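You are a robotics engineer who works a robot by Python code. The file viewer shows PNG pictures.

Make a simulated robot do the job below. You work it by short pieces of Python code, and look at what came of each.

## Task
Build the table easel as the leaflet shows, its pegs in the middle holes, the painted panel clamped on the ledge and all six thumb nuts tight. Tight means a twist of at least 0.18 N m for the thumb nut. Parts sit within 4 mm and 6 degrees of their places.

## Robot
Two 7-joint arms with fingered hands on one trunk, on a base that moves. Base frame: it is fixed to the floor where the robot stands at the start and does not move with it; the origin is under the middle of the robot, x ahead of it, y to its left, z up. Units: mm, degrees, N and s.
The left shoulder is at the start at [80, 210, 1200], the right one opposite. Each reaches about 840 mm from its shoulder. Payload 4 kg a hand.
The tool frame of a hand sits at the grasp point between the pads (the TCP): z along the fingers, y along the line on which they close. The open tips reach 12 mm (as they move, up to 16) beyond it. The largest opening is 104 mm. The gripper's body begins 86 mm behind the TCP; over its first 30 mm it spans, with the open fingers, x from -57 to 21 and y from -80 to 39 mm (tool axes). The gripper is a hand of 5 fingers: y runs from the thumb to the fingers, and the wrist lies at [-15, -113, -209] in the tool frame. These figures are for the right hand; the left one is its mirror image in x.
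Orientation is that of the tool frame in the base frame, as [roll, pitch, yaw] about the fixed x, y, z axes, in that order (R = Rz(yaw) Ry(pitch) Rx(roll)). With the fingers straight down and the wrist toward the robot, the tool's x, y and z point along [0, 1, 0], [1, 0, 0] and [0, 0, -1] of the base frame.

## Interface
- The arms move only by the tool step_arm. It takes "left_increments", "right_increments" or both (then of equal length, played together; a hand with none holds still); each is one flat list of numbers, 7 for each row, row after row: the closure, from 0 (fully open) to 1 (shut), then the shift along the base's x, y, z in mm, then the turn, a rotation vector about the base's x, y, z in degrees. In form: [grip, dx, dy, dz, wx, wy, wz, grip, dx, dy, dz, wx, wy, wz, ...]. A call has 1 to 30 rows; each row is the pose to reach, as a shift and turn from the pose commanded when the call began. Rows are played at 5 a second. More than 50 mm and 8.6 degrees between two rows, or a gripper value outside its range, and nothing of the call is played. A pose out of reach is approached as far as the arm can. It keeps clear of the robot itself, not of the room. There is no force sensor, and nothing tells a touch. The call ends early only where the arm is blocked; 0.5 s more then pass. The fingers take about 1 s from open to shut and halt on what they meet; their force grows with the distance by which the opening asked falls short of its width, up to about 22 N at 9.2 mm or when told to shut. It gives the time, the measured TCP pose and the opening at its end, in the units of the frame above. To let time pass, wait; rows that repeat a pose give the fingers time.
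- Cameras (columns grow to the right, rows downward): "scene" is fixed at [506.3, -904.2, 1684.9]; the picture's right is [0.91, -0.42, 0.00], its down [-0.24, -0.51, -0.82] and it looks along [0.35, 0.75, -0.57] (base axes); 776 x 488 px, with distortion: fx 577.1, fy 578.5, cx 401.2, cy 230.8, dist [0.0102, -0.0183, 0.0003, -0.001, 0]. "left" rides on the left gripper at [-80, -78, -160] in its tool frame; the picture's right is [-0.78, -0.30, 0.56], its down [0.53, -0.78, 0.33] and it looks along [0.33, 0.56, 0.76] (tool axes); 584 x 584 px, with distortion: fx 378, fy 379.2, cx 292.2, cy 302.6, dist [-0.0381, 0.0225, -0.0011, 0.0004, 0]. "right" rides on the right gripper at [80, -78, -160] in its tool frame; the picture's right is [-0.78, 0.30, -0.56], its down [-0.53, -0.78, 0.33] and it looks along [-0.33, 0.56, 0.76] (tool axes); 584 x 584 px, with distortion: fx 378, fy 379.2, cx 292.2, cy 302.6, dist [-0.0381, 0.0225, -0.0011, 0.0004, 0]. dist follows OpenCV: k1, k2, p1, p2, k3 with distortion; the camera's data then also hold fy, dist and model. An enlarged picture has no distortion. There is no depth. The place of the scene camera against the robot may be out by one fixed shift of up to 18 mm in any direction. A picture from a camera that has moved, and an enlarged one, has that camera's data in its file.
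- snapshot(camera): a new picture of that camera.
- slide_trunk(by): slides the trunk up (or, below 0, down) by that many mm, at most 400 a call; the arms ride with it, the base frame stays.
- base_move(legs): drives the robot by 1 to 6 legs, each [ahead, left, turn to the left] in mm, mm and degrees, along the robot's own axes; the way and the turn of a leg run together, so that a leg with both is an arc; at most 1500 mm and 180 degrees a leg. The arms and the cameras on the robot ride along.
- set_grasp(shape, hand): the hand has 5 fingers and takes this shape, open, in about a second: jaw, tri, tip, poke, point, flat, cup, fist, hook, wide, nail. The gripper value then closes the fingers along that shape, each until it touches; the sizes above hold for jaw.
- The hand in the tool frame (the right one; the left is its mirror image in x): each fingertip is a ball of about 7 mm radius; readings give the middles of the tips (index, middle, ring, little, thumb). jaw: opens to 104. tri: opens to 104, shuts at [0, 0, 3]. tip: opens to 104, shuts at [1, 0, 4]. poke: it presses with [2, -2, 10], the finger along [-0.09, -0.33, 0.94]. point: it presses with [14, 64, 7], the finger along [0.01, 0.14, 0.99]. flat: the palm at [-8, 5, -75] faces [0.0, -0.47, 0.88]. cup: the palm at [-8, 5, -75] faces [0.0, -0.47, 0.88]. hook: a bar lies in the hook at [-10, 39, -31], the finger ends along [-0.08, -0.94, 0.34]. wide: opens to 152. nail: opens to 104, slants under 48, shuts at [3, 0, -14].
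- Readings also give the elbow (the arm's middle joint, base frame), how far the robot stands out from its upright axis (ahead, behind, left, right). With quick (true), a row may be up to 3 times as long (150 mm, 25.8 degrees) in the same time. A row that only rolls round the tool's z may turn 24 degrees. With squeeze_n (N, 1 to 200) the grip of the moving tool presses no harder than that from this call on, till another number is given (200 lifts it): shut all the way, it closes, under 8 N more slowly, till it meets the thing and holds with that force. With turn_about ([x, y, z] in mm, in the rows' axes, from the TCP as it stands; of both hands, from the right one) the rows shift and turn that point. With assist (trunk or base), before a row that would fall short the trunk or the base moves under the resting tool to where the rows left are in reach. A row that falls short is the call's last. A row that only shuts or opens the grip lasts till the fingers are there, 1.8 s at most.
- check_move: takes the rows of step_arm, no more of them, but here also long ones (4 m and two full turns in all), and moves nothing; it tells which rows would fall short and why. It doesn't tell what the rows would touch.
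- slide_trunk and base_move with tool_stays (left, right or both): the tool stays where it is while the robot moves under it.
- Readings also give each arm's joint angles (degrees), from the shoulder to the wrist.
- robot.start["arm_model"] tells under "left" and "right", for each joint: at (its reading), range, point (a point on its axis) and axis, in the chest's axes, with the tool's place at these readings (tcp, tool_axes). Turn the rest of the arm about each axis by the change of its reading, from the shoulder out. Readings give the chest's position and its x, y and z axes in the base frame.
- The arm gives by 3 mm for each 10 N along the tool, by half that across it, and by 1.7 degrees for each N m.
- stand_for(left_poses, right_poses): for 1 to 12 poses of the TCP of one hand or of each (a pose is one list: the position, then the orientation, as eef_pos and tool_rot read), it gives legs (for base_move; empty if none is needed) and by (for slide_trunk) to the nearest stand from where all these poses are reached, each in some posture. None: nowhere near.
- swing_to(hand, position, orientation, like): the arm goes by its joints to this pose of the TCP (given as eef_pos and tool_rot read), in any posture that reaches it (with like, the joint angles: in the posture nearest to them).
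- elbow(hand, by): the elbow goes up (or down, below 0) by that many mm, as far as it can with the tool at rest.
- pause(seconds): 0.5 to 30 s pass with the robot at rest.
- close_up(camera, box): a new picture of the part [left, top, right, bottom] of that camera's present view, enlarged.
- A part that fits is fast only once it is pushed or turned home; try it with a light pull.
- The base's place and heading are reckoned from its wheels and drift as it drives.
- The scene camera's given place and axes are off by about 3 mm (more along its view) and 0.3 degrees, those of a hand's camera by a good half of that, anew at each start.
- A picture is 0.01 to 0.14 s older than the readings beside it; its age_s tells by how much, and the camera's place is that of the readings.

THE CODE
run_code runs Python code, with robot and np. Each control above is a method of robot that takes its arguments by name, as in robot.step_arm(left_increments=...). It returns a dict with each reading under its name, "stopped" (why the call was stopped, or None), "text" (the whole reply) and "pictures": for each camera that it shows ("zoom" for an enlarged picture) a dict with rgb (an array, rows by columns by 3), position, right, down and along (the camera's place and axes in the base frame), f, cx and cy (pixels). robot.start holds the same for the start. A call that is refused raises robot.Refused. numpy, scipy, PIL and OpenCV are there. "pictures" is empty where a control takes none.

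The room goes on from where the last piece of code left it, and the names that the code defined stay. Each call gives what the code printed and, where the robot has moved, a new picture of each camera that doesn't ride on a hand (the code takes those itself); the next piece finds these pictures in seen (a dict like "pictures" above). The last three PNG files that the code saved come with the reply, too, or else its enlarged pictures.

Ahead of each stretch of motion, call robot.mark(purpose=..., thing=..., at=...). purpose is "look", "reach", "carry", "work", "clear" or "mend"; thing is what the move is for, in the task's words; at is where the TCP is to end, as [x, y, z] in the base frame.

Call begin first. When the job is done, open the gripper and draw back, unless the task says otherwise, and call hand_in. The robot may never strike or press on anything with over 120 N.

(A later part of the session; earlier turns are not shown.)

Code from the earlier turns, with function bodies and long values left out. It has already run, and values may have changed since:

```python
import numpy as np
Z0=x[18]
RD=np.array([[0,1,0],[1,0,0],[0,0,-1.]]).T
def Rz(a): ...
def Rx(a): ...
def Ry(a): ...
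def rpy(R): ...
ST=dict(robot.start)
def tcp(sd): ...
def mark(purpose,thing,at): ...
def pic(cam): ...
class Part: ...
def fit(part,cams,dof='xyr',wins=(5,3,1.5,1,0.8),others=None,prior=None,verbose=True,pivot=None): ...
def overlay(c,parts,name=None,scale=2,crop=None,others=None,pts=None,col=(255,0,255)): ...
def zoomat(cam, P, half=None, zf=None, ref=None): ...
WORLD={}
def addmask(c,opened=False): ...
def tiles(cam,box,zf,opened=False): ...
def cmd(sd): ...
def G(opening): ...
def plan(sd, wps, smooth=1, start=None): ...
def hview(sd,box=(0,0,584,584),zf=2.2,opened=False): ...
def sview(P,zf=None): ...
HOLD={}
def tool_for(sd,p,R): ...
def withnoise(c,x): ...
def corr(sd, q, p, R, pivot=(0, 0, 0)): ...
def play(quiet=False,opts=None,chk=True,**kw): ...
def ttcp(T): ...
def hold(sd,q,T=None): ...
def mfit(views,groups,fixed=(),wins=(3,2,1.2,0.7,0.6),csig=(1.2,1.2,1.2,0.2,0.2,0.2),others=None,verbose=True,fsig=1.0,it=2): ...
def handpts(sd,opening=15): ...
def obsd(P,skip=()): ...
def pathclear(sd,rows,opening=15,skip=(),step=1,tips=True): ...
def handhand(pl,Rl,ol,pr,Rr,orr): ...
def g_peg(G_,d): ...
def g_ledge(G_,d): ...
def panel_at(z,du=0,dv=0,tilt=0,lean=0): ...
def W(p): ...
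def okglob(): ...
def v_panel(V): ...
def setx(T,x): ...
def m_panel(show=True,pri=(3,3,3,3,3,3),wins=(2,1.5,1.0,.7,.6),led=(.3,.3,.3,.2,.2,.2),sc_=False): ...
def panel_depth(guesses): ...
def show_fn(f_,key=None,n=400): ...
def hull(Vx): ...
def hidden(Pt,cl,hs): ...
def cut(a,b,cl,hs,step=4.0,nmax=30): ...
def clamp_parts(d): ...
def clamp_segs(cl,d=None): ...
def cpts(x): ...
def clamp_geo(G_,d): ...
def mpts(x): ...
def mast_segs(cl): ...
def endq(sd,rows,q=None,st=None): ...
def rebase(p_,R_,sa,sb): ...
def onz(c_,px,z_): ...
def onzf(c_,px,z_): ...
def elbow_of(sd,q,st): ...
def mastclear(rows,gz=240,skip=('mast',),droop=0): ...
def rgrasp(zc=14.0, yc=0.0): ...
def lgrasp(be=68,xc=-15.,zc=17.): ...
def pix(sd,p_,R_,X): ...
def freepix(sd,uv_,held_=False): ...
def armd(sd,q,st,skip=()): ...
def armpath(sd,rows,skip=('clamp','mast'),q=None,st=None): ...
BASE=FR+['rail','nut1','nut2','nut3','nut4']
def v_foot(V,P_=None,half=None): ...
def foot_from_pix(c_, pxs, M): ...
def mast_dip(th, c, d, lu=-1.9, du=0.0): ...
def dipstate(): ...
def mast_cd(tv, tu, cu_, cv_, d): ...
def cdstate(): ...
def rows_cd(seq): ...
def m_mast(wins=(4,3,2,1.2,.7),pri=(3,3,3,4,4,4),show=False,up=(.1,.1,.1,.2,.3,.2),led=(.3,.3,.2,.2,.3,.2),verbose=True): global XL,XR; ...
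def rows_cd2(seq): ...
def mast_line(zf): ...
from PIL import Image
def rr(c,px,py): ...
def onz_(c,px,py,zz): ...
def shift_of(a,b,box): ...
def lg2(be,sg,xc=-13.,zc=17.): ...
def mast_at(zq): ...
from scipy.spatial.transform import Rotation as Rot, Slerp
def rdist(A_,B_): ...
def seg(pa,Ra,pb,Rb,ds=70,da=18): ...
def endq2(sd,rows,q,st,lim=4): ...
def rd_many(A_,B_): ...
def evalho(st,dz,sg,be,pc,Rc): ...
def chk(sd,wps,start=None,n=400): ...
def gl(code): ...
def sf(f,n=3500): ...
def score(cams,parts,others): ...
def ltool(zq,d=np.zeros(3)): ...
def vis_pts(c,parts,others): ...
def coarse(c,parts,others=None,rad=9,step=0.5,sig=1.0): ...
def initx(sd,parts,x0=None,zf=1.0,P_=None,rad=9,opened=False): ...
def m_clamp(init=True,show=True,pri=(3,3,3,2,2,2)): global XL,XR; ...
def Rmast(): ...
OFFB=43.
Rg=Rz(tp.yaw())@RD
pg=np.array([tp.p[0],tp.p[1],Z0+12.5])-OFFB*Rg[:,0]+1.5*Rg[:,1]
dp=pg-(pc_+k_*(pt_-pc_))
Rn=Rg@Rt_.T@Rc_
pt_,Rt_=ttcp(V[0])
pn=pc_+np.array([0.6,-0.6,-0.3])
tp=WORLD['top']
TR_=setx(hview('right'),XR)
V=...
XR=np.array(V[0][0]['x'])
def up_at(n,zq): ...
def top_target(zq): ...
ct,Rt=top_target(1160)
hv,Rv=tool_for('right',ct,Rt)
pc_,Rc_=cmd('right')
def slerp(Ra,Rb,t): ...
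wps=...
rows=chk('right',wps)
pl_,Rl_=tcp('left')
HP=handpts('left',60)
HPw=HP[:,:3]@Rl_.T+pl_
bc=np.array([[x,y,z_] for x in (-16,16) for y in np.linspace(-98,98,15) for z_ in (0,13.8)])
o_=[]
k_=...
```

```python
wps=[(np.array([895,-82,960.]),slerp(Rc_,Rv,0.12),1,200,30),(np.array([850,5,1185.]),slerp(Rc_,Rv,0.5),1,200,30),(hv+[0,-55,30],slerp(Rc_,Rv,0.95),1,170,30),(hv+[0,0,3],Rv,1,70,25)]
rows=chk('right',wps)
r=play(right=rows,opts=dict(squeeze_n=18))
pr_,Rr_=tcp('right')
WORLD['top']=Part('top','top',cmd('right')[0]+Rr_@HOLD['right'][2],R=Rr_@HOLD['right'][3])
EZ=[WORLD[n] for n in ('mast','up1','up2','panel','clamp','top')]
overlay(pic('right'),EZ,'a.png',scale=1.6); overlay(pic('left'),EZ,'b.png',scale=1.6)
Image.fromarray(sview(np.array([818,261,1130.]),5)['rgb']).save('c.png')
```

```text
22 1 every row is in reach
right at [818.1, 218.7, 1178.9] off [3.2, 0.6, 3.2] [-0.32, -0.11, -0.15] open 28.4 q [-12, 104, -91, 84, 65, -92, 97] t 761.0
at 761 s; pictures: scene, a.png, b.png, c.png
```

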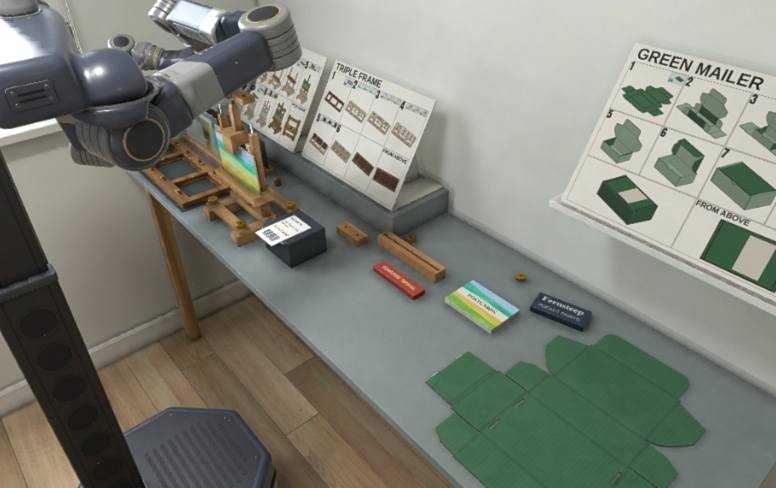

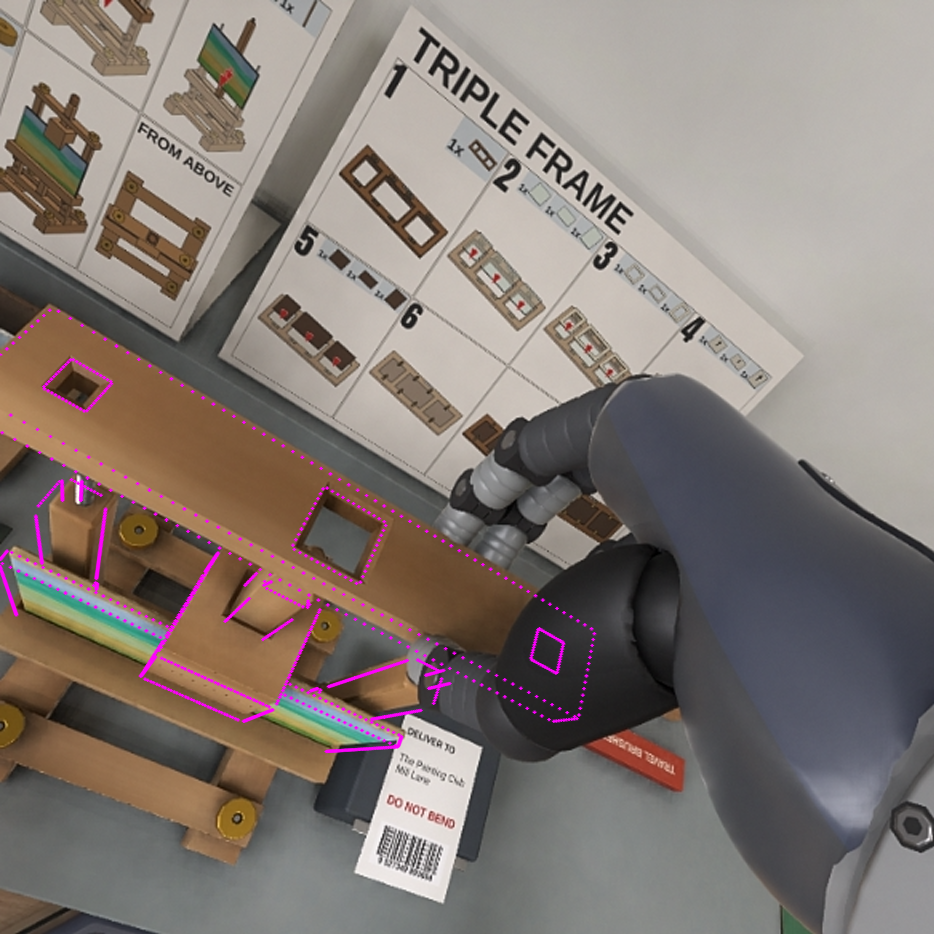

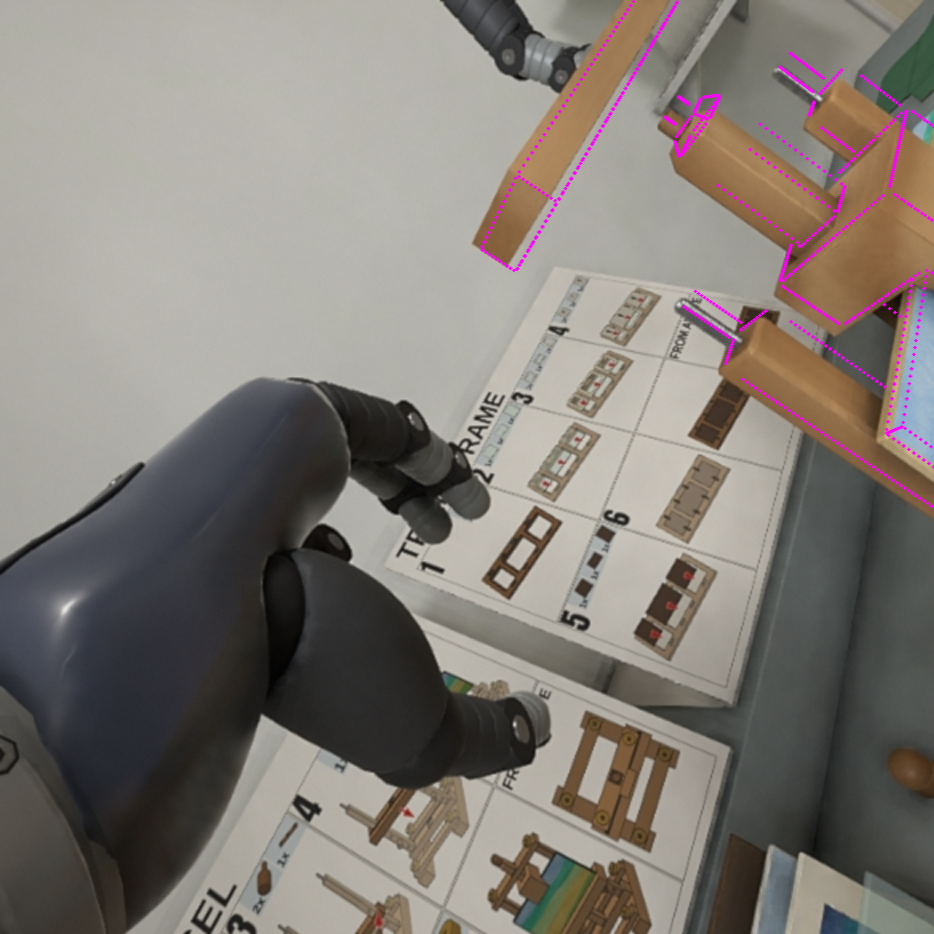

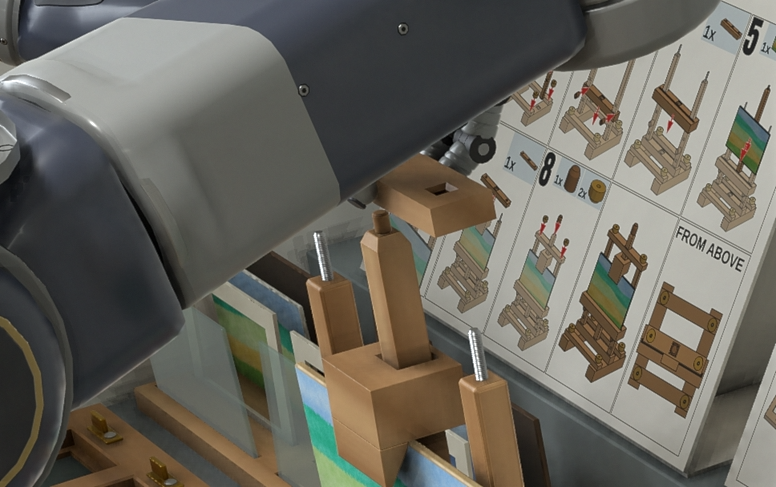

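```python
EZn=['mast','up1','up2','panel','clamp']
XL=initx('left',[WORLD[n] for n in EZn],P_=np.array([818,280,1090.]),zf=2.2,rad=10)
XR=initx('right',[WORLD[n] for n in EZn+['ledge']+BASE],P_=np.array([790,270,1000.]),zf=1.8)
def m_top(init=True,show=True,pri=(3,3,3,3,3,2),wins=(3,2,1.2,0.7,0.6),scene=True):
    global XL,XR
    if init:
        pr_,Rr_=tcp('right'); Rx_=Rot.from_rotvec(np.radians(XR[3:])).as_matrix()
        WORLD['top']=Part('top','top',pr_+Rr_@(XR[:3]+HOLD['right'][2]),R=Rr_@Rx_@HOLD['right'][3])
    TL_=setx(tiles('left',[280,0,584,330],3.2),XL)
    TR_=setx(tiles('right',[0,170,370,560],2.6),XR)
    vs=[TL_,TR_]+([[sview(np.array([818,261,1105.]),6)]] if scene else [])
    V=mfit(vs,[('top',pri,WORLD['top'].p),('mast',(.2,.2,.2,.4,.4,.5),WORLD['mast'].p),('clamp',(.5,.5,.3,.5,.7,.5)),('panel',(.2,.2,.2,.2,.4,.2),WORLD['panel'].p),('up1',(.1,.1,.1,.3,.3,.2)),('up2',(.1,.1,.1,.3,.3,.2))],fixed=['ledge']+BASE,wins=wins,csig=(3,3,3,.3,.3,.3))
    XL=np.array(V[0][0]['x']);XR=np.array(V[1][0]['x'])
    q=WORLD['top']
    pr_,Rr_=tcp('right'); Rx_=Rot.from_rotvec(np.radians(XR[3:])).as_matrix()
    if init: HOLD['right']=('top','top',Rr_.T@(q.p-pr_)-XR[:3],(Rr_@Rx_).T@q.R)
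    for nm,y_,fn in (('B',-80.3,lambda z_:up_at('up1',z_)),('M',0,mast_at),('A',80.3,lambda z_:up_at('up2',z_))):
        h_=q.w([0,y_,0]); print('  ',nm,'z %.1f'%h_[2],'hole-post',(h_-fn(min(h_[2],1145 if nm=='M' else 1112)))[:2].round(1),end='')
    print('  rot',Rot.from_matrix(q.R).as_rotvec(degrees=True).round(1))
    if show:
        EZ=[WORLD[n] for n in EZn+['top']]
        overlay(withnoise(zoomat('left',np.array([818,280,1110.]),zf=2.3),XL),EZ,'a.png',scale=1.6)
        overlay(withnoise(zoomat('right',np.array([815,275,1120.]),zf=1.6),XR),EZ,'b.png',scale=1.6)
        if scene: overlay(V[2][0],EZ,'c.png',scale=1.4)
    return V
pr_,Rr_=tcp('right')
q=Part('top','top',pr_+Rr_@(XR[:3]+HOLD['right'][2]),R=Rr_@HOLD['right'][3])
cL=withnoise(zoomat('left',q.p,zf=2.5),XL); cR=withnoise(addmask(pic('right')),XR); cS=sview(np.array([818,261,1130.]),5)
bq=None
for a in (-6,-3,0,3):
  for b in (-8,-4,0,4,8):
    q0=q.copy(); pv_=q.w([0,-43,9]); D=Rx(a)@Ry(b); q0.R=D@q.R; q0.p=pv_+D@(q.p-pv_)
    q1=fit(q0,[cL,cR,cS],'xyzabr',(3,2,1.2,0.7),[],(3,3,3,4,4,3),False,[0,-43,9])
    s_=score([cL,cR,cS],[q1],[])
    if bq is None or s_>bq[0]: bq=(s_,q1); print(a,b,round(s_),q1)
WORLD['top']=bq[1]
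HOLD['right']=('top','top',Rr_.T@(bq[1].p-pr_)-XR[:3],Rr_.T@bq[1].R)
V_=m_top()
```

```text
init left [-4.2  1.3 -2.7  0.   0.   0. ] 4.22 0.58
  init right [ 0.1 -3.5  0.6  0.   0.   0. ] 5.38 1.19
-6 -8 90 top p=[815.91, 260.65, 1160.54] yaw=-1.73 zaxis=[-1.1, 5.4]
-6 -4 92 top p=[815.87, 260.7, 1160.52] yaw=-1.75 zaxis=[-1.0, 5.4]
-6 0 93 top p=[815.84, 260.74, 1160.54] yaw=-1.78 zaxis=[-1.0, 5.4]
-6 4 95 top p=[815.78, 260.78, 1160.64] yaw=-1.81 zaxis=[-0.9, 5.5]
-3 -8 117 top p=[813.37, 261.02, 1166.34] yaw=-0.63 zaxis=[-1.6, 1.8]
-3 -4 119 top p=[813.19, 260.91, 1166.61] yaw=-0.60 zaxis=[-1.4, 1.7]
-3 0 122 top p=[813.04, 260.78, 1166.85] yaw=-0.56 zaxis=[-1.4, 1.5]
-3 8 157 top p=[813.3, 261.68, 1166.9] yaw=0.24 zaxis=[-1.6, 0.5]
0 -4 168 top p=[813.45, 260.21, 1166.78] yaw=0.37 zaxis=[-1.7, 0.3]
0 0 168 top p=[813.44, 260.21, 1166.79] yaw=0.37 zaxis=[-1.7, 0.3]
  left [-4.09, -2.44, -3.85, -0.31, 0.03, -0.29] {'top': (158, 0.13), 'mast': (188, 0.07), 'clamp': (201, 0.06), 'panel': (52, 0.06), 'up1': (22, 0.14), 'up2': (76, 0.1)}
  right [3.47, -5.73, -0.34, -0.23, -0.32, -0.19] {'top': (379, 0.08), 'mast': (105, 0.11), 'clamp': (437, 0.1), 'panel': (302, 0.14), 'up2': (162, 0.06), 'ledge': (222, 0.37), 'footA': (54, 0.2), 'footB': (60, 0.14), 'bar1': (145, 0.19), 'nut3': (184, 0.38), 'nut4': (307, 0.06), 'up1': (119, 0.13), 'bar2': (102, 0.25), 'nut2': (42, 0.29), 'nut1': (105, 0.27)}
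  scene [0.0, 0.0, 0.0, 0.0, 0.0, 0.0] {'top': (73, 0.12), 'mast': (72, 0.13), 'clamp': (134, 0.2), 'panel': (46, 0.25), 'up1': (34, 0.07), 'up2': (22, 0.33)}
   top [812.39, 262.88, 1167.41] [-0.72, -1.74, 0.36] d [-1.06, 2.67, 0.62, -0.37, -0.08, -0.02] sd [0.11, 0.21, 0.1, 0.06, 0.14, 0.05]
   mast [822.11, 260.94, 835.7] [-1.03, 0.3, 89.76] d [-0.1, -0.0, 0.09, -0.37, -0.14, -0.23] sd [0.18, 0.19, 0.1, 0.05, 0.04, 0.26]
   clamp [817.93, 262.22, 1037.18] [-0.25, 0.66, -0.34] d [-0.69, 1.52, -0.02, -0.35, -0.21, -0.08] sd [0.06, 0.13, 0.08, 0.08, 0.07, 0.08]
   panel [805.81, 260.4, 907.83] [0.14, -1.79, -0.15] d [0.64, -0.31, -0.28, -0.0, -0.53, 0.16] sd [0.08, 0.11, 0.11, 0.07, 0.05, 0.03]
   up1 [822.6, 180.69, 804.63] [-0.31, -1.05, -0.42] d [-0.02, 0.0, 0.0, -0.39, -0.17, 0.04] sd [0.1, 0.1, 0.09, 0.04, 0.03, 0.2]
   up2 [823.42, 340.82, 804.52] [-0.2, -0.98, -0.59] d [-0.02, 0.0, 0.1, 0.08, -0.16, 0.02] sd [0.1, 0.09, 0.09, 0.04, 0.03, 0.19]
   B z 1168.4 hole-post [-4.1  0.2]   M z 1167.4 hole-post [-4.2  0.3]   A z 1166.4 hole-post [-6.3  1.2]  rot [-0.7 -1.7  0.4]
at 761 s; pictures: a.png, b.png, c.png
```

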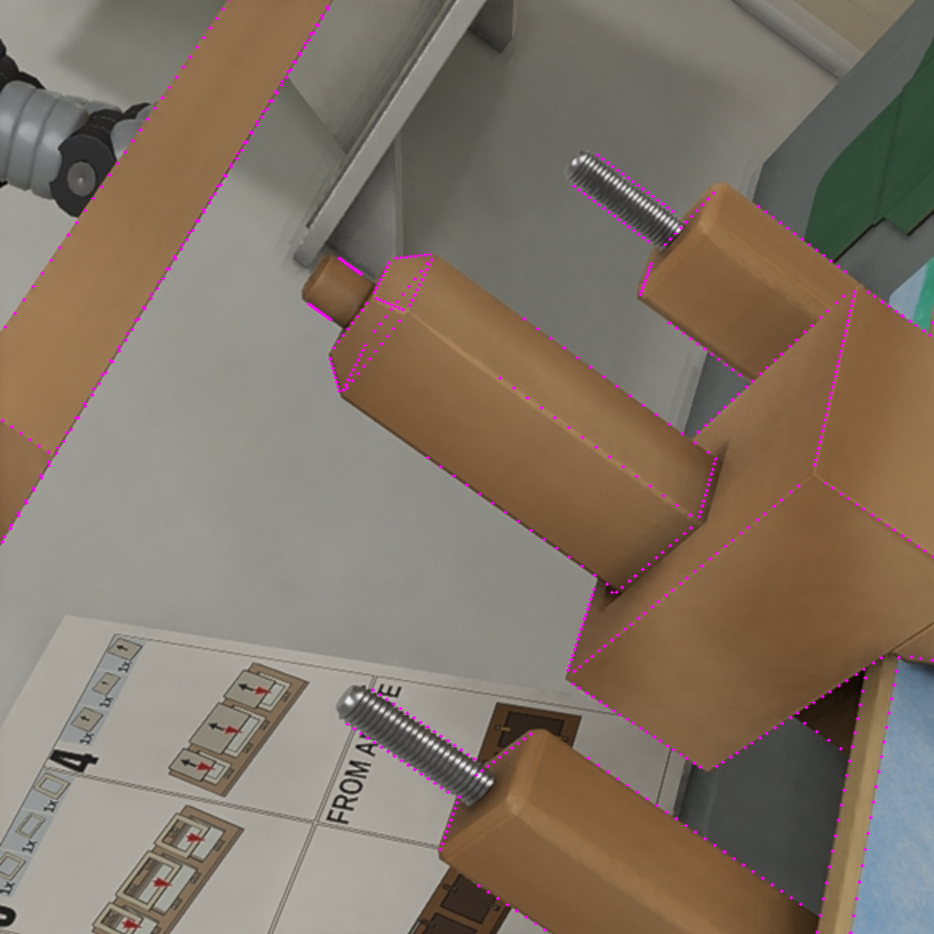

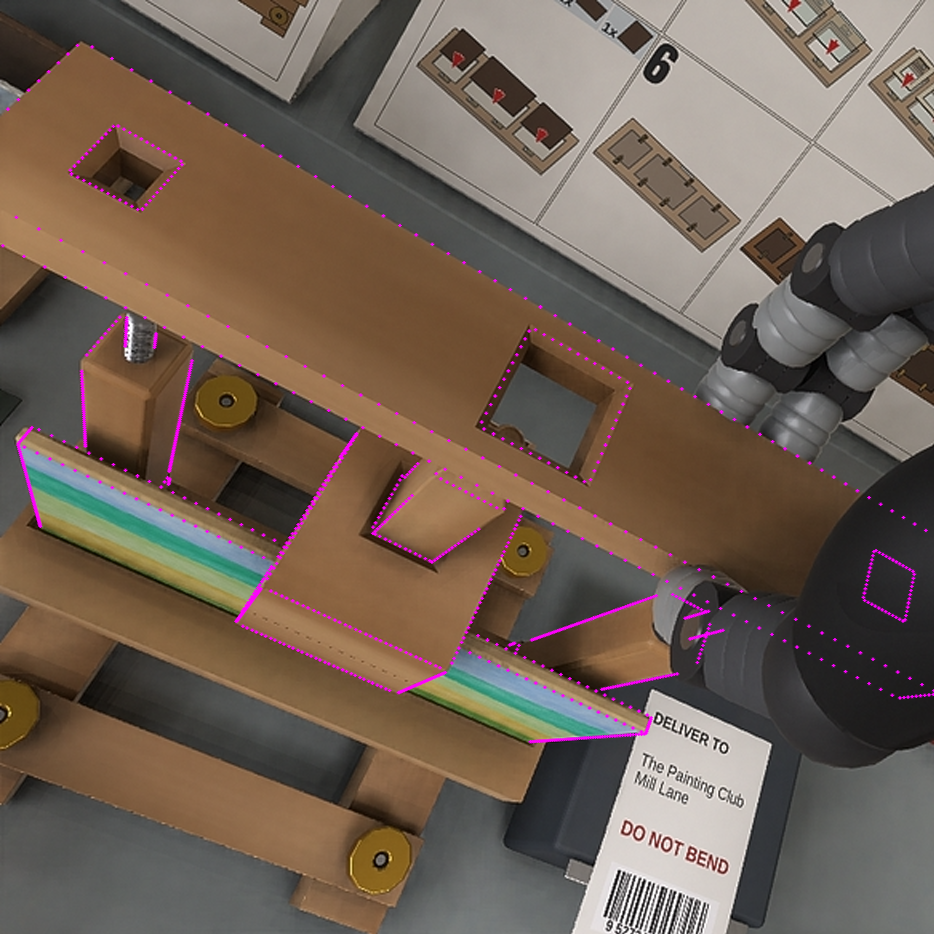

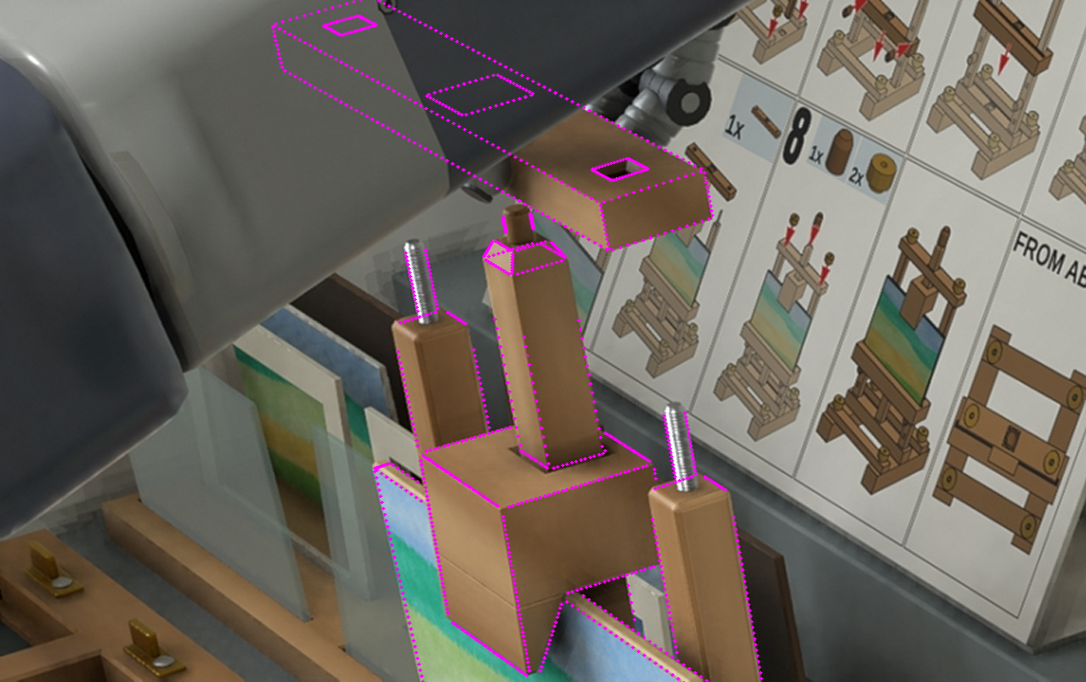

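```python
q=WORLD['top']
ct,Rt=top_target(1149); pa_,Ra_=corr('right',q,ct,Rt)
ct,Rt=top_target(1117); pb_,Rb_=corr('right',q,ct,Rt)
rows=chk('right',[(pa_,Ra_,1,55,20),(pb_,Rb_,1,45,20)])
r=play(right=rows,opts=dict(squeeze_n=18))
V_=m_top()
```

```text
studs mid [ 817.8  262.1 1100. ] mast [ 817.4  262.3 1100. ] span 159.58 yaw -0.42
   studs mid [ 817.8  262.1 1100. ] mast [ 817.4  262.3 1100. ] span 159.58 yaw -0.42
7 1 every row is in reach
right at [821.7, 218.1, 1127.2] off [2.4, 0.7, 2.5] [-0.13, -0.12, 0.07] open 28.4 q [-12, 99, -95, 85, 61, -88, 101] t 763.0
  left [-4.06, -1.99, -3.83, -0.2, -0.01, -0.26] {'top': (409, 0.07), 'mast': (161, 0.1), 'clamp': (204, 0.06), 'up1': (28, 0.26), 'up2': (82, 0.1), 'panel': (52, 0.05)}
  right [4.06, -5.94, 0.1, -0.28, -0.4, -0.31] {'top': (373, 0.06), 'mast': (269, 0.12), 'clamp': (386, 0.1), 'panel': (245, 0.11), 'up2': (86, 0.04), 'ledge': (215, 0.29), 'footA': (40, 0.18), 'bar1': (90, 0.29), 'nut3': (63, 0.26), 'nut4': (57, 0.09), 'up1': (35, 0.09), 'footB': (47, 0.14), 'bar2': (69, 0.18), 'nut2': (48, 0.18), 'nut1': (140, 0.26)}
  scene [0.0, 0.0, 0.0, 0.0, 0.0, 0.0] {'top': (99, 0.15), 'mast': (32, 0.29), 'clamp': (136, 0.24), 'panel': (47, 0.22), 'up1': (34, 0.07), 'up2': (22, 0.15)}
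   top [817.88, 263.4, 1116.78] [0.27, -0.79, -0.19] d [1.66, 0.9, 0.28, 0.07, 0.07, 0.02] sd [0.09, 0.19, 0.09, 0.06, 0.12, 0.05]
   mast [822.1, 260.98, 835.5] [-0.97, 0.38, 89.42] d [-0.01, 0.04, -0.2, -0.07, 0.06, -0.33] sd [0.18, 0.18, 0.1, 0.05, 0.04, 0.26]
   clamp [818.07, 262.44, 1037.06] [-0.42, 0.68, -0.44] d [0.14, 0.22, -0.13, -0.17, 0.01, -0.09] sd [0.06, 0.13, 0.08, 0.09, 0.07, 0.09]
   panel [805.92, 260.43, 907.73] [0.16, -1.78, -0.12] d [0.11, 0.04, -0.1, 0.01, 0.01, 0.02] sd [0.09, 0.11, 0.12, 0.08, 0.05, 0.04]
   up1 [822.62, 180.71, 804.66] [-0.4, -1.03, -0.4] d [0.02, 0.02, 0.03, -0.09, 0.01, 0.02] sd [0.1, 0.1, 0.09, 0.05, 0.03, 0.2]
   up2 [823.41, 340.82, 804.62] [-0.29, -0.99, -0.58] d [-0.02, -0.0, 0.11, -0.09, -0.0, 0.0] sd [0.1, 0.09, 0.09, 0.04, 0.03, 0.2]
   B z 1116.4 hole-post [0.5 0.2]   M z 1116.8 hole-post [0.5 0.5]   A z 1117.2 hole-post [0.  1.3]  rot [ 0.3 -0.8 -0.2]
at 763 s; pictures: scene, a.png, b.png, c.png
```

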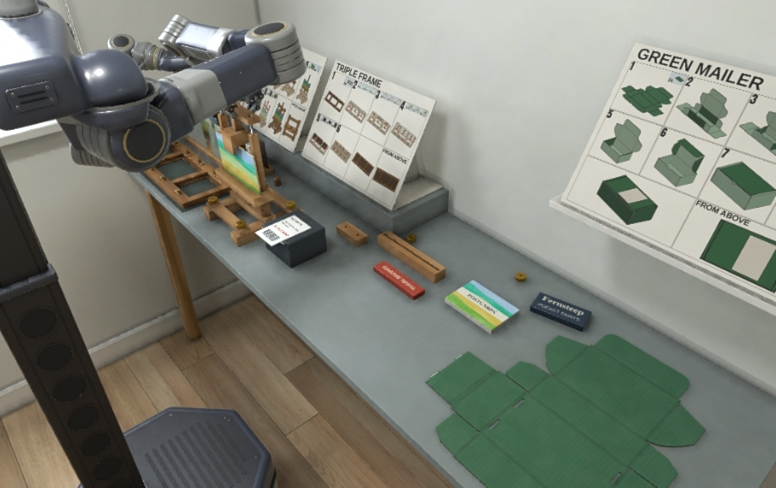

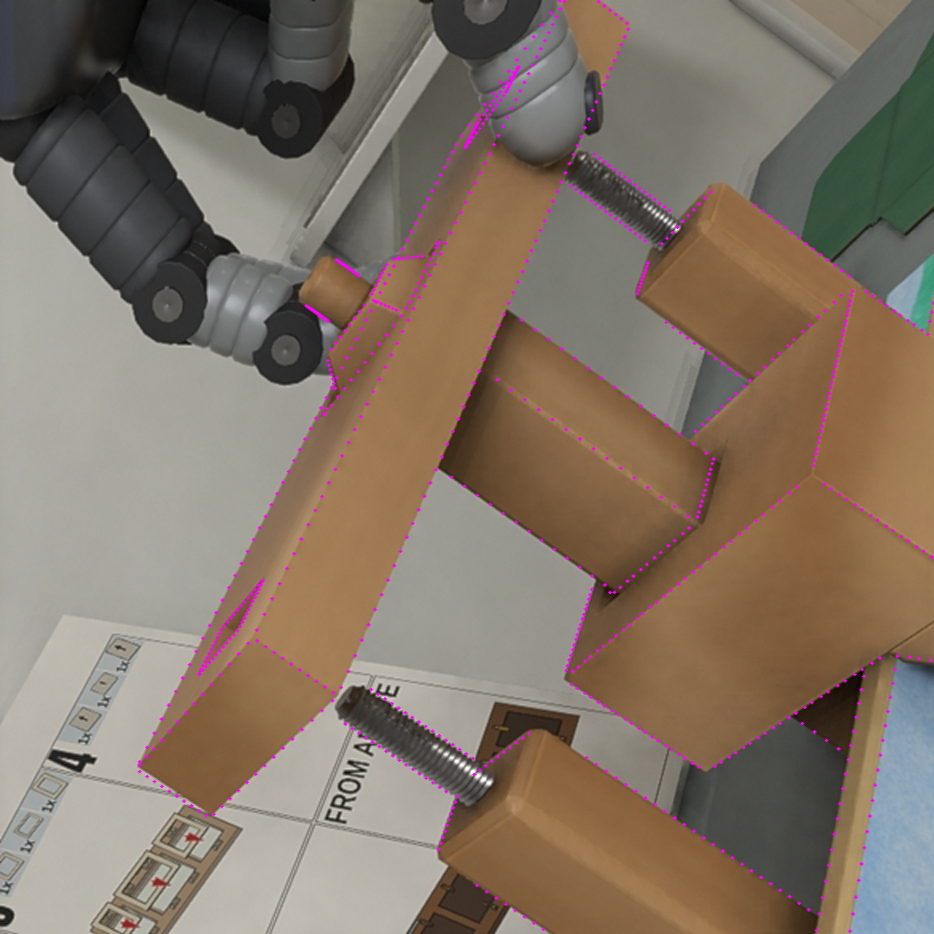

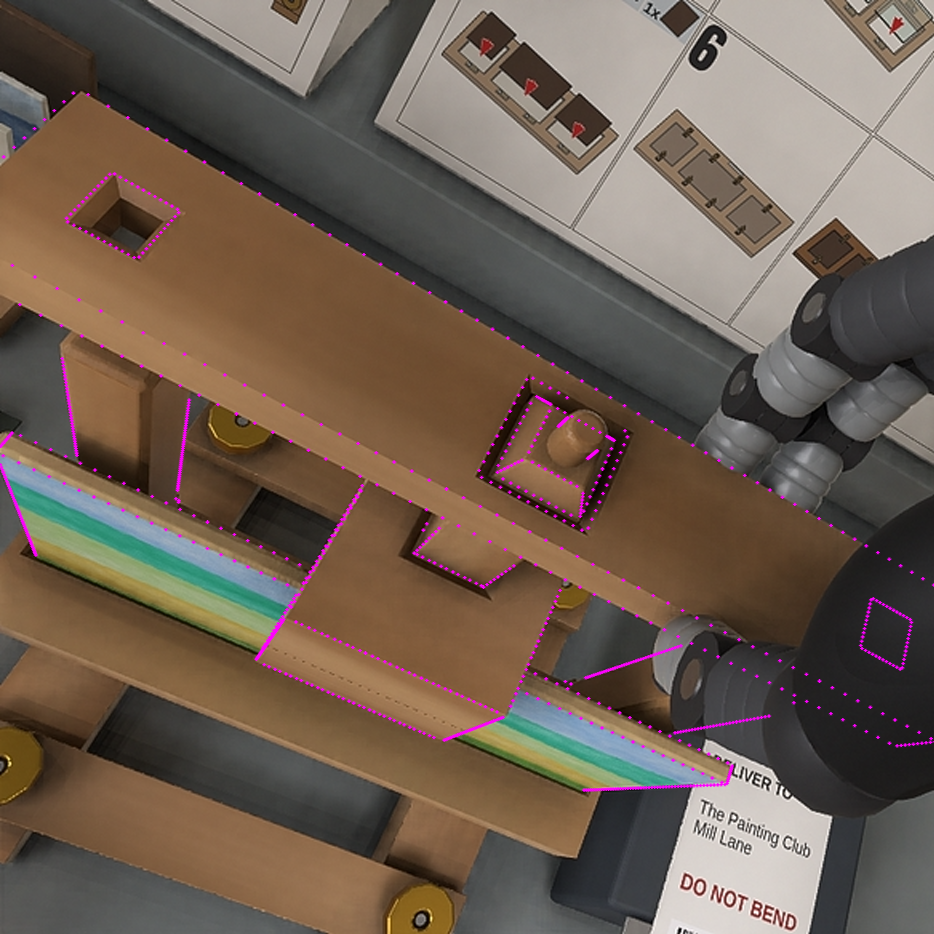

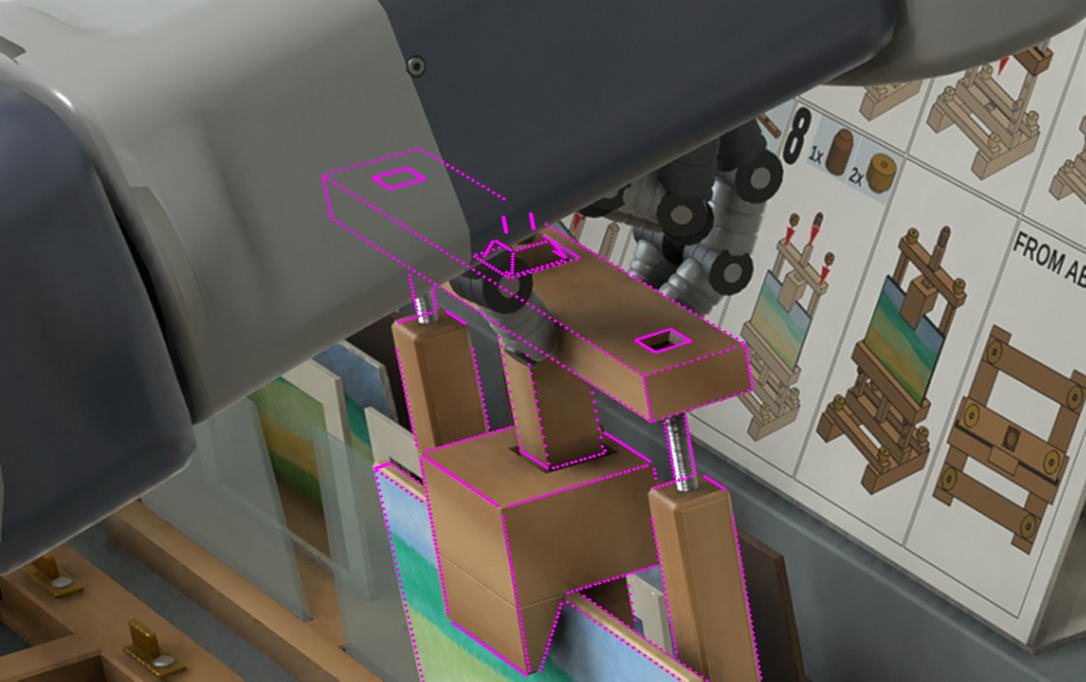

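```python
q=WORLD['top']
ct,Rt=top_target(1114); pa_,Ra_=corr('right',q,ct,Rt)
ct,Rt=top_target(1104); pb_,Rb_=corr('right',q,ct,Rt)
rows=chk('right',[(pa_,Ra_,1,15,20),(pb_,Rb_,1,18,20)])
r=play(right=rows,opts=dict(squeeze_n=18))
V_=m_top()
```

```text
studs mid [ 817.8  262.6 1100. ] mast [ 817.6  262.8 1100. ] span 159.57 yaw -0.37
   studs mid [ 817.8  262.6 1100. ] mast [ 817.6  262.8 1100. ] span 159.57 yaw -0.37
5 1 every row is in reach
right at [822.2, 216.5, 1115.1] off [3.3, -0.2, 3.0] [0.14, -0.06, -0.04] open 28.4 q [-12, 98, -96, 85, 60, -88, 102] t 764.4
  left [-4.0, -2.29, -4.24, -0.12, 0.01, -0.37] {'top': (471, 0.08), 'mast': (186, 0.09), 'clamp': (210, 0.06), 'up1': (28, 0.19), 'up2': (89, 0.07), 'panel': (52, 0.06)}
  right [3.97, -4.92, -0.12, -0.25, -0.51, -0.33] {'top': (317, 0.08), 'mast': (193, 0.13), 'clamp': (366, 0.11), 'panel': (204, 0.1), 'up2': (73, 0.04), 'ledge': (173, 0.36), 'footA': (40, 0.18), 'bar1': (71, 0.15), 'nut3': (40, 0.32), 'nut4': (12, 0.12), 'footB': (54, 0.12), 'bar2': (69, 0.2), 'nut2': (30, 0.22), 'up1': (24, 0.04), 'nut1': (146, 0.31)}
  scene [0.0, 0.0, 0.0, 0.0, 0.0, 0.0] {'top': (95, 0.15), 'mast': (23, 0.26), 'clamp': (125, 0.26), 'panel': (47, 0.23), 'up1': (34, 0.09), 'up2': (16, 0.21)}
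   top [817.38, 262.13, 1103.69] [-0.03, -0.67, -0.66] d [-1.3, 0.25, -0.99, -0.3, 0.12, -0.18] sd [0.09, 0.19, 0.08, 0.06, 0.13, 0.05]
   mast [822.14, 261.05, 835.39] [-1.07, 0.36, 89.26] d [0.05, 0.07, -0.1, 0.01, -0.11, -0.16] sd [0.18, 0.18, 0.1, 0.05, 0.04, 0.28]
   clamp [817.78, 262.71, 1037.07] [-0.5, 0.61, -0.44] d [-0.29, 0.26, 0.01, -0.08, -0.07, -0.0] sd [0.07, 0.14, 0.08, 0.09, 0.07, 0.09]
   panel [805.92, 260.39, 907.72] [0.04, -1.93, -0.12] d [0.0, -0.04, -0.01, -0.12, -0.15, 0.0] sd [0.1, 0.12, 0.12, 0.08, 0.06, 0.04]
   up1 [822.63, 180.73, 804.69] [-0.45, -1.08, -0.37] d [0.01, 0.01, 0.03, -0.05, -0.04, 0.03] sd [0.1, 0.1, 0.09, 0.05, 0.03, 0.2]
   up2 [823.39, 340.82, 804.67] [-0.33, -1.0, -0.56] d [-0.02, -0.0, 0.04, -0.04, -0.02, 0.02] sd [0.1, 0.1, 0.09, 0.04, 0.03, 0.2]
   B z 1103.7 hole-post [-0.6 -1.3]   M z 1103.7 hole-post [ 0.2 -0.7]   A z 1103.6 hole-post [ 0.1 -0.2]  rot [-0.  -0.7 -0.7]
at 765 s; pictures: scene, a.png, b.png, c.png
```

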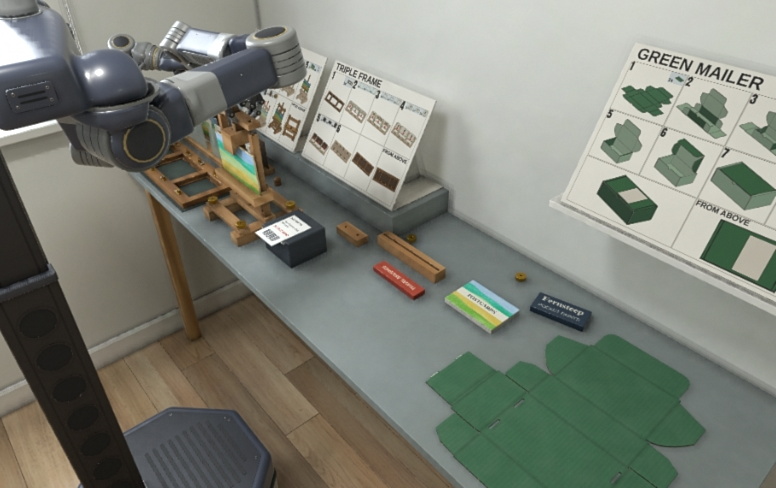

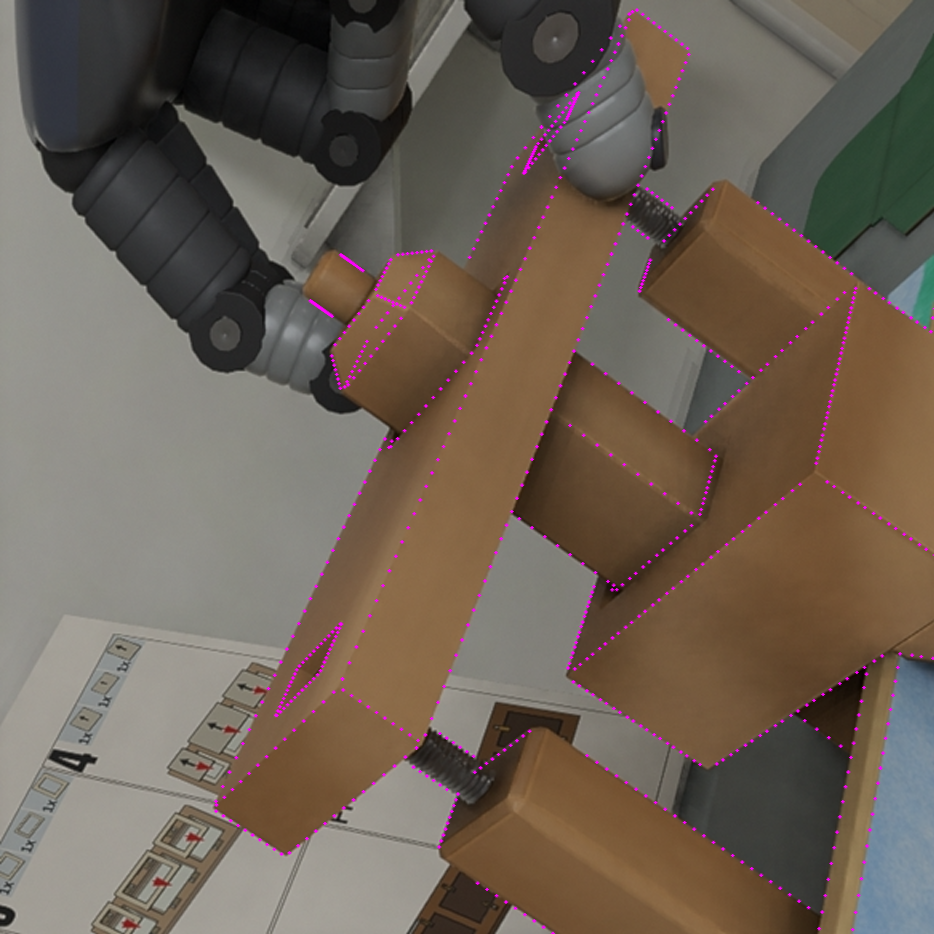

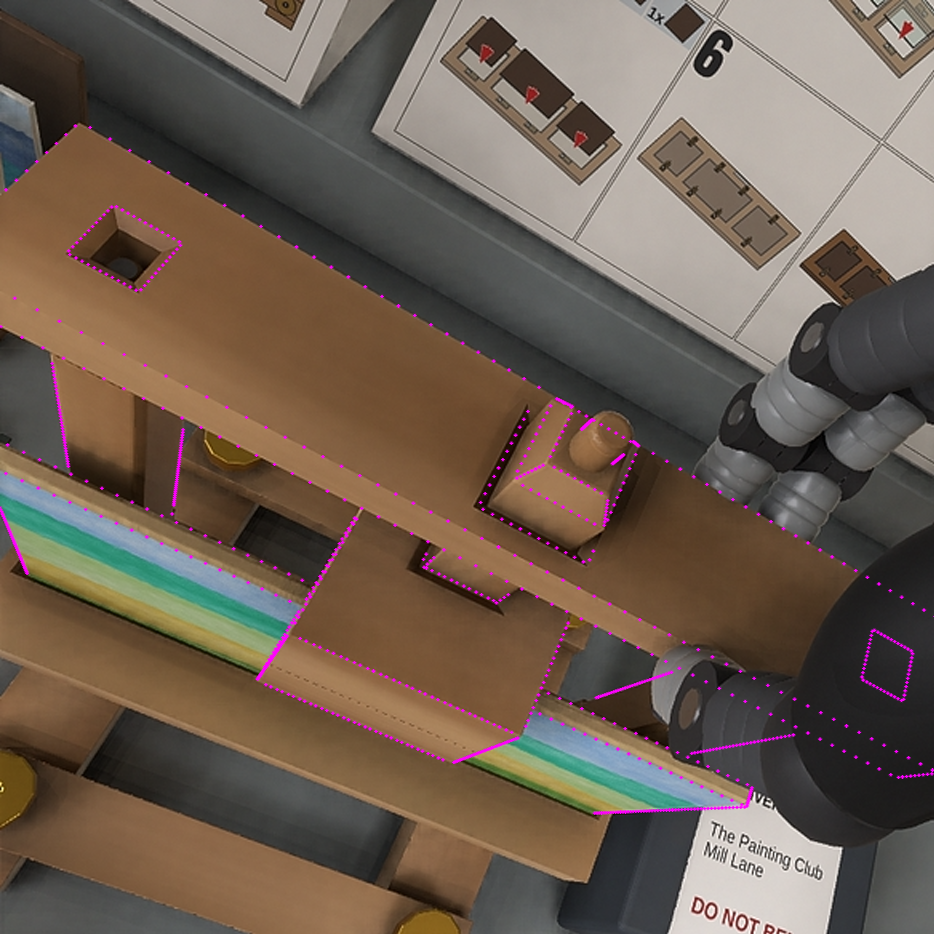

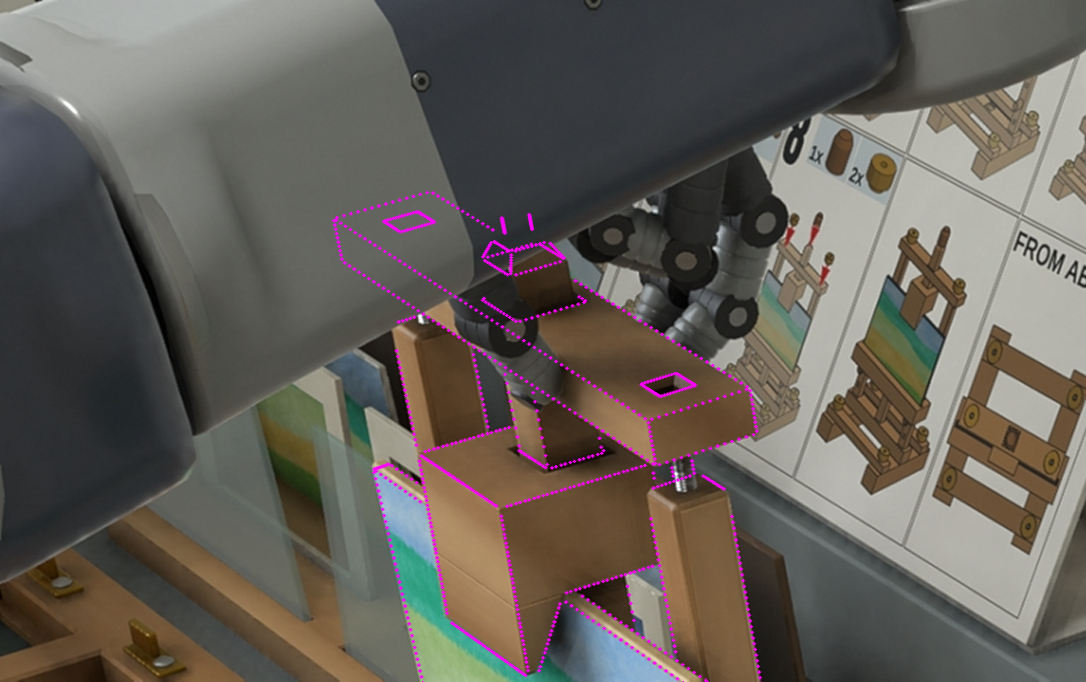

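```python
q=WORLD['top']
ct,Rt=top_target(1082.6); pb_,Rb_=corr('right',q,ct+[0,-0.2,0],Rt)
rows=chk('right',[(pb_,Rb_,1,28,20)])
r=play(right=rows,opts=dict(squeeze_n=18))
V_=m_top()
```

```text
studs mid [ 817.7  262.8 1100. ] mast [ 817.2  262.8 1100. ] span 159.51 yaw -0.4
5 1 every row is in reach
right at [823.4, 217.4, 1095.0] off [3.9, 0.3, 4.0] [-0.21, -0.18, -0.21] open 28.5 q [-12, 96, -98, 85, 58, -86, 103] t 766.3
  left [-3.84, -2.42, -3.91, -0.23, -0.08, -0.25] {'top': (362, 0.08), 'mast': (180, 0.1), 'clamp': (166, 0.08), 'panel': (54, 0.1), 'up1': (17, 0.14), 'up2': (75, 0.07)}
  right [4.37, -5.95, -0.31, -0.18, -0.37, -0.26] {'top': (327, 0.08), 'mast': (152, 0.1), 'clamp': (307, 0.12), 'panel': (161, 0.1), 'up2': (57, 0.05), 'ledge': (170, 0.2), 'footA': (32, 0.1), 'bar1': (65, 0.24), 'nut3': (20, 0.46), 'footB': (34, 0.1), 'bar2': (59, 0.22), 'nut2': (30, 0.26), 'up1': (14, 0.11), 'nut1': (150, 0.25)}
  scene [0.0, 0.0, 0.0, 0.0, 0.0, 0.0] {'top': (87, 0.15), 'mast': (7, 0.33), 'clamp': (114, 0.24), 'panel': (47, 0.19), 'up1': (33, 0.13), 'up2': (10, 0.42)}
   top [818.39, 262.53, 1084.99] [-0.03, -0.83, -0.56] d [-0.11, -0.43, 1.67, 0.31, 0.14, 0.01] sd [0.1, 0.2, 0.1, 0.07, 0.14, 0.06]
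   mast [822.12, 261.04, 835.39] [-0.95, 0.29, 89.47] d [-0.03, -0.0, -0.01, 0.07, 0.13, 0.2] sd [0.19, 0.19, 0.12, 0.06, 0.05, 0.28]
   clamp [818.12, 262.22, 1037.43] [-0.63, 0.54, -0.51] d [0.35, -0.49, 0.36, -0.14, -0.07, -0.06] sd [0.07, 0.16, 0.1, 0.11, 0.07, 0.1]
   panel [806.03, 260.4, 907.89] [0.05, -1.79, -0.14] d [0.11, 0.01, 0.17, 0.01, 0.13, -0.03] sd [0.1, 0.12, 0.13, 0.08, 0.06, 0.04]
   up1 [822.6, 180.71, 804.69] [-0.36, -1.02, -0.35] d [-0.03, -0.01, -0.0, 0.09, 0.05, 0.02] sd [0.1, 0.1, 0.1, 0.05, 0.03, 0.2]
   up2 [823.37, 340.81, 804.67] [-0.39, -0.95, -0.56] d [-0.02, -0.01, -0.0, -0.06, 0.05, 0.01] sd [0.1, 0.09, 0.1, 0.05, 0.03, 0.2]
   B z 1085.0 hole-post [-0.  -0.3]   M z 1085.0 hole-post [0.4 0.2]   A z 1085.0 hole-post [0.5 0.1]  rot [-0.  -0.8 -0.6]
at 766 s; pictures: scene, a.png, b.png, c.png
```

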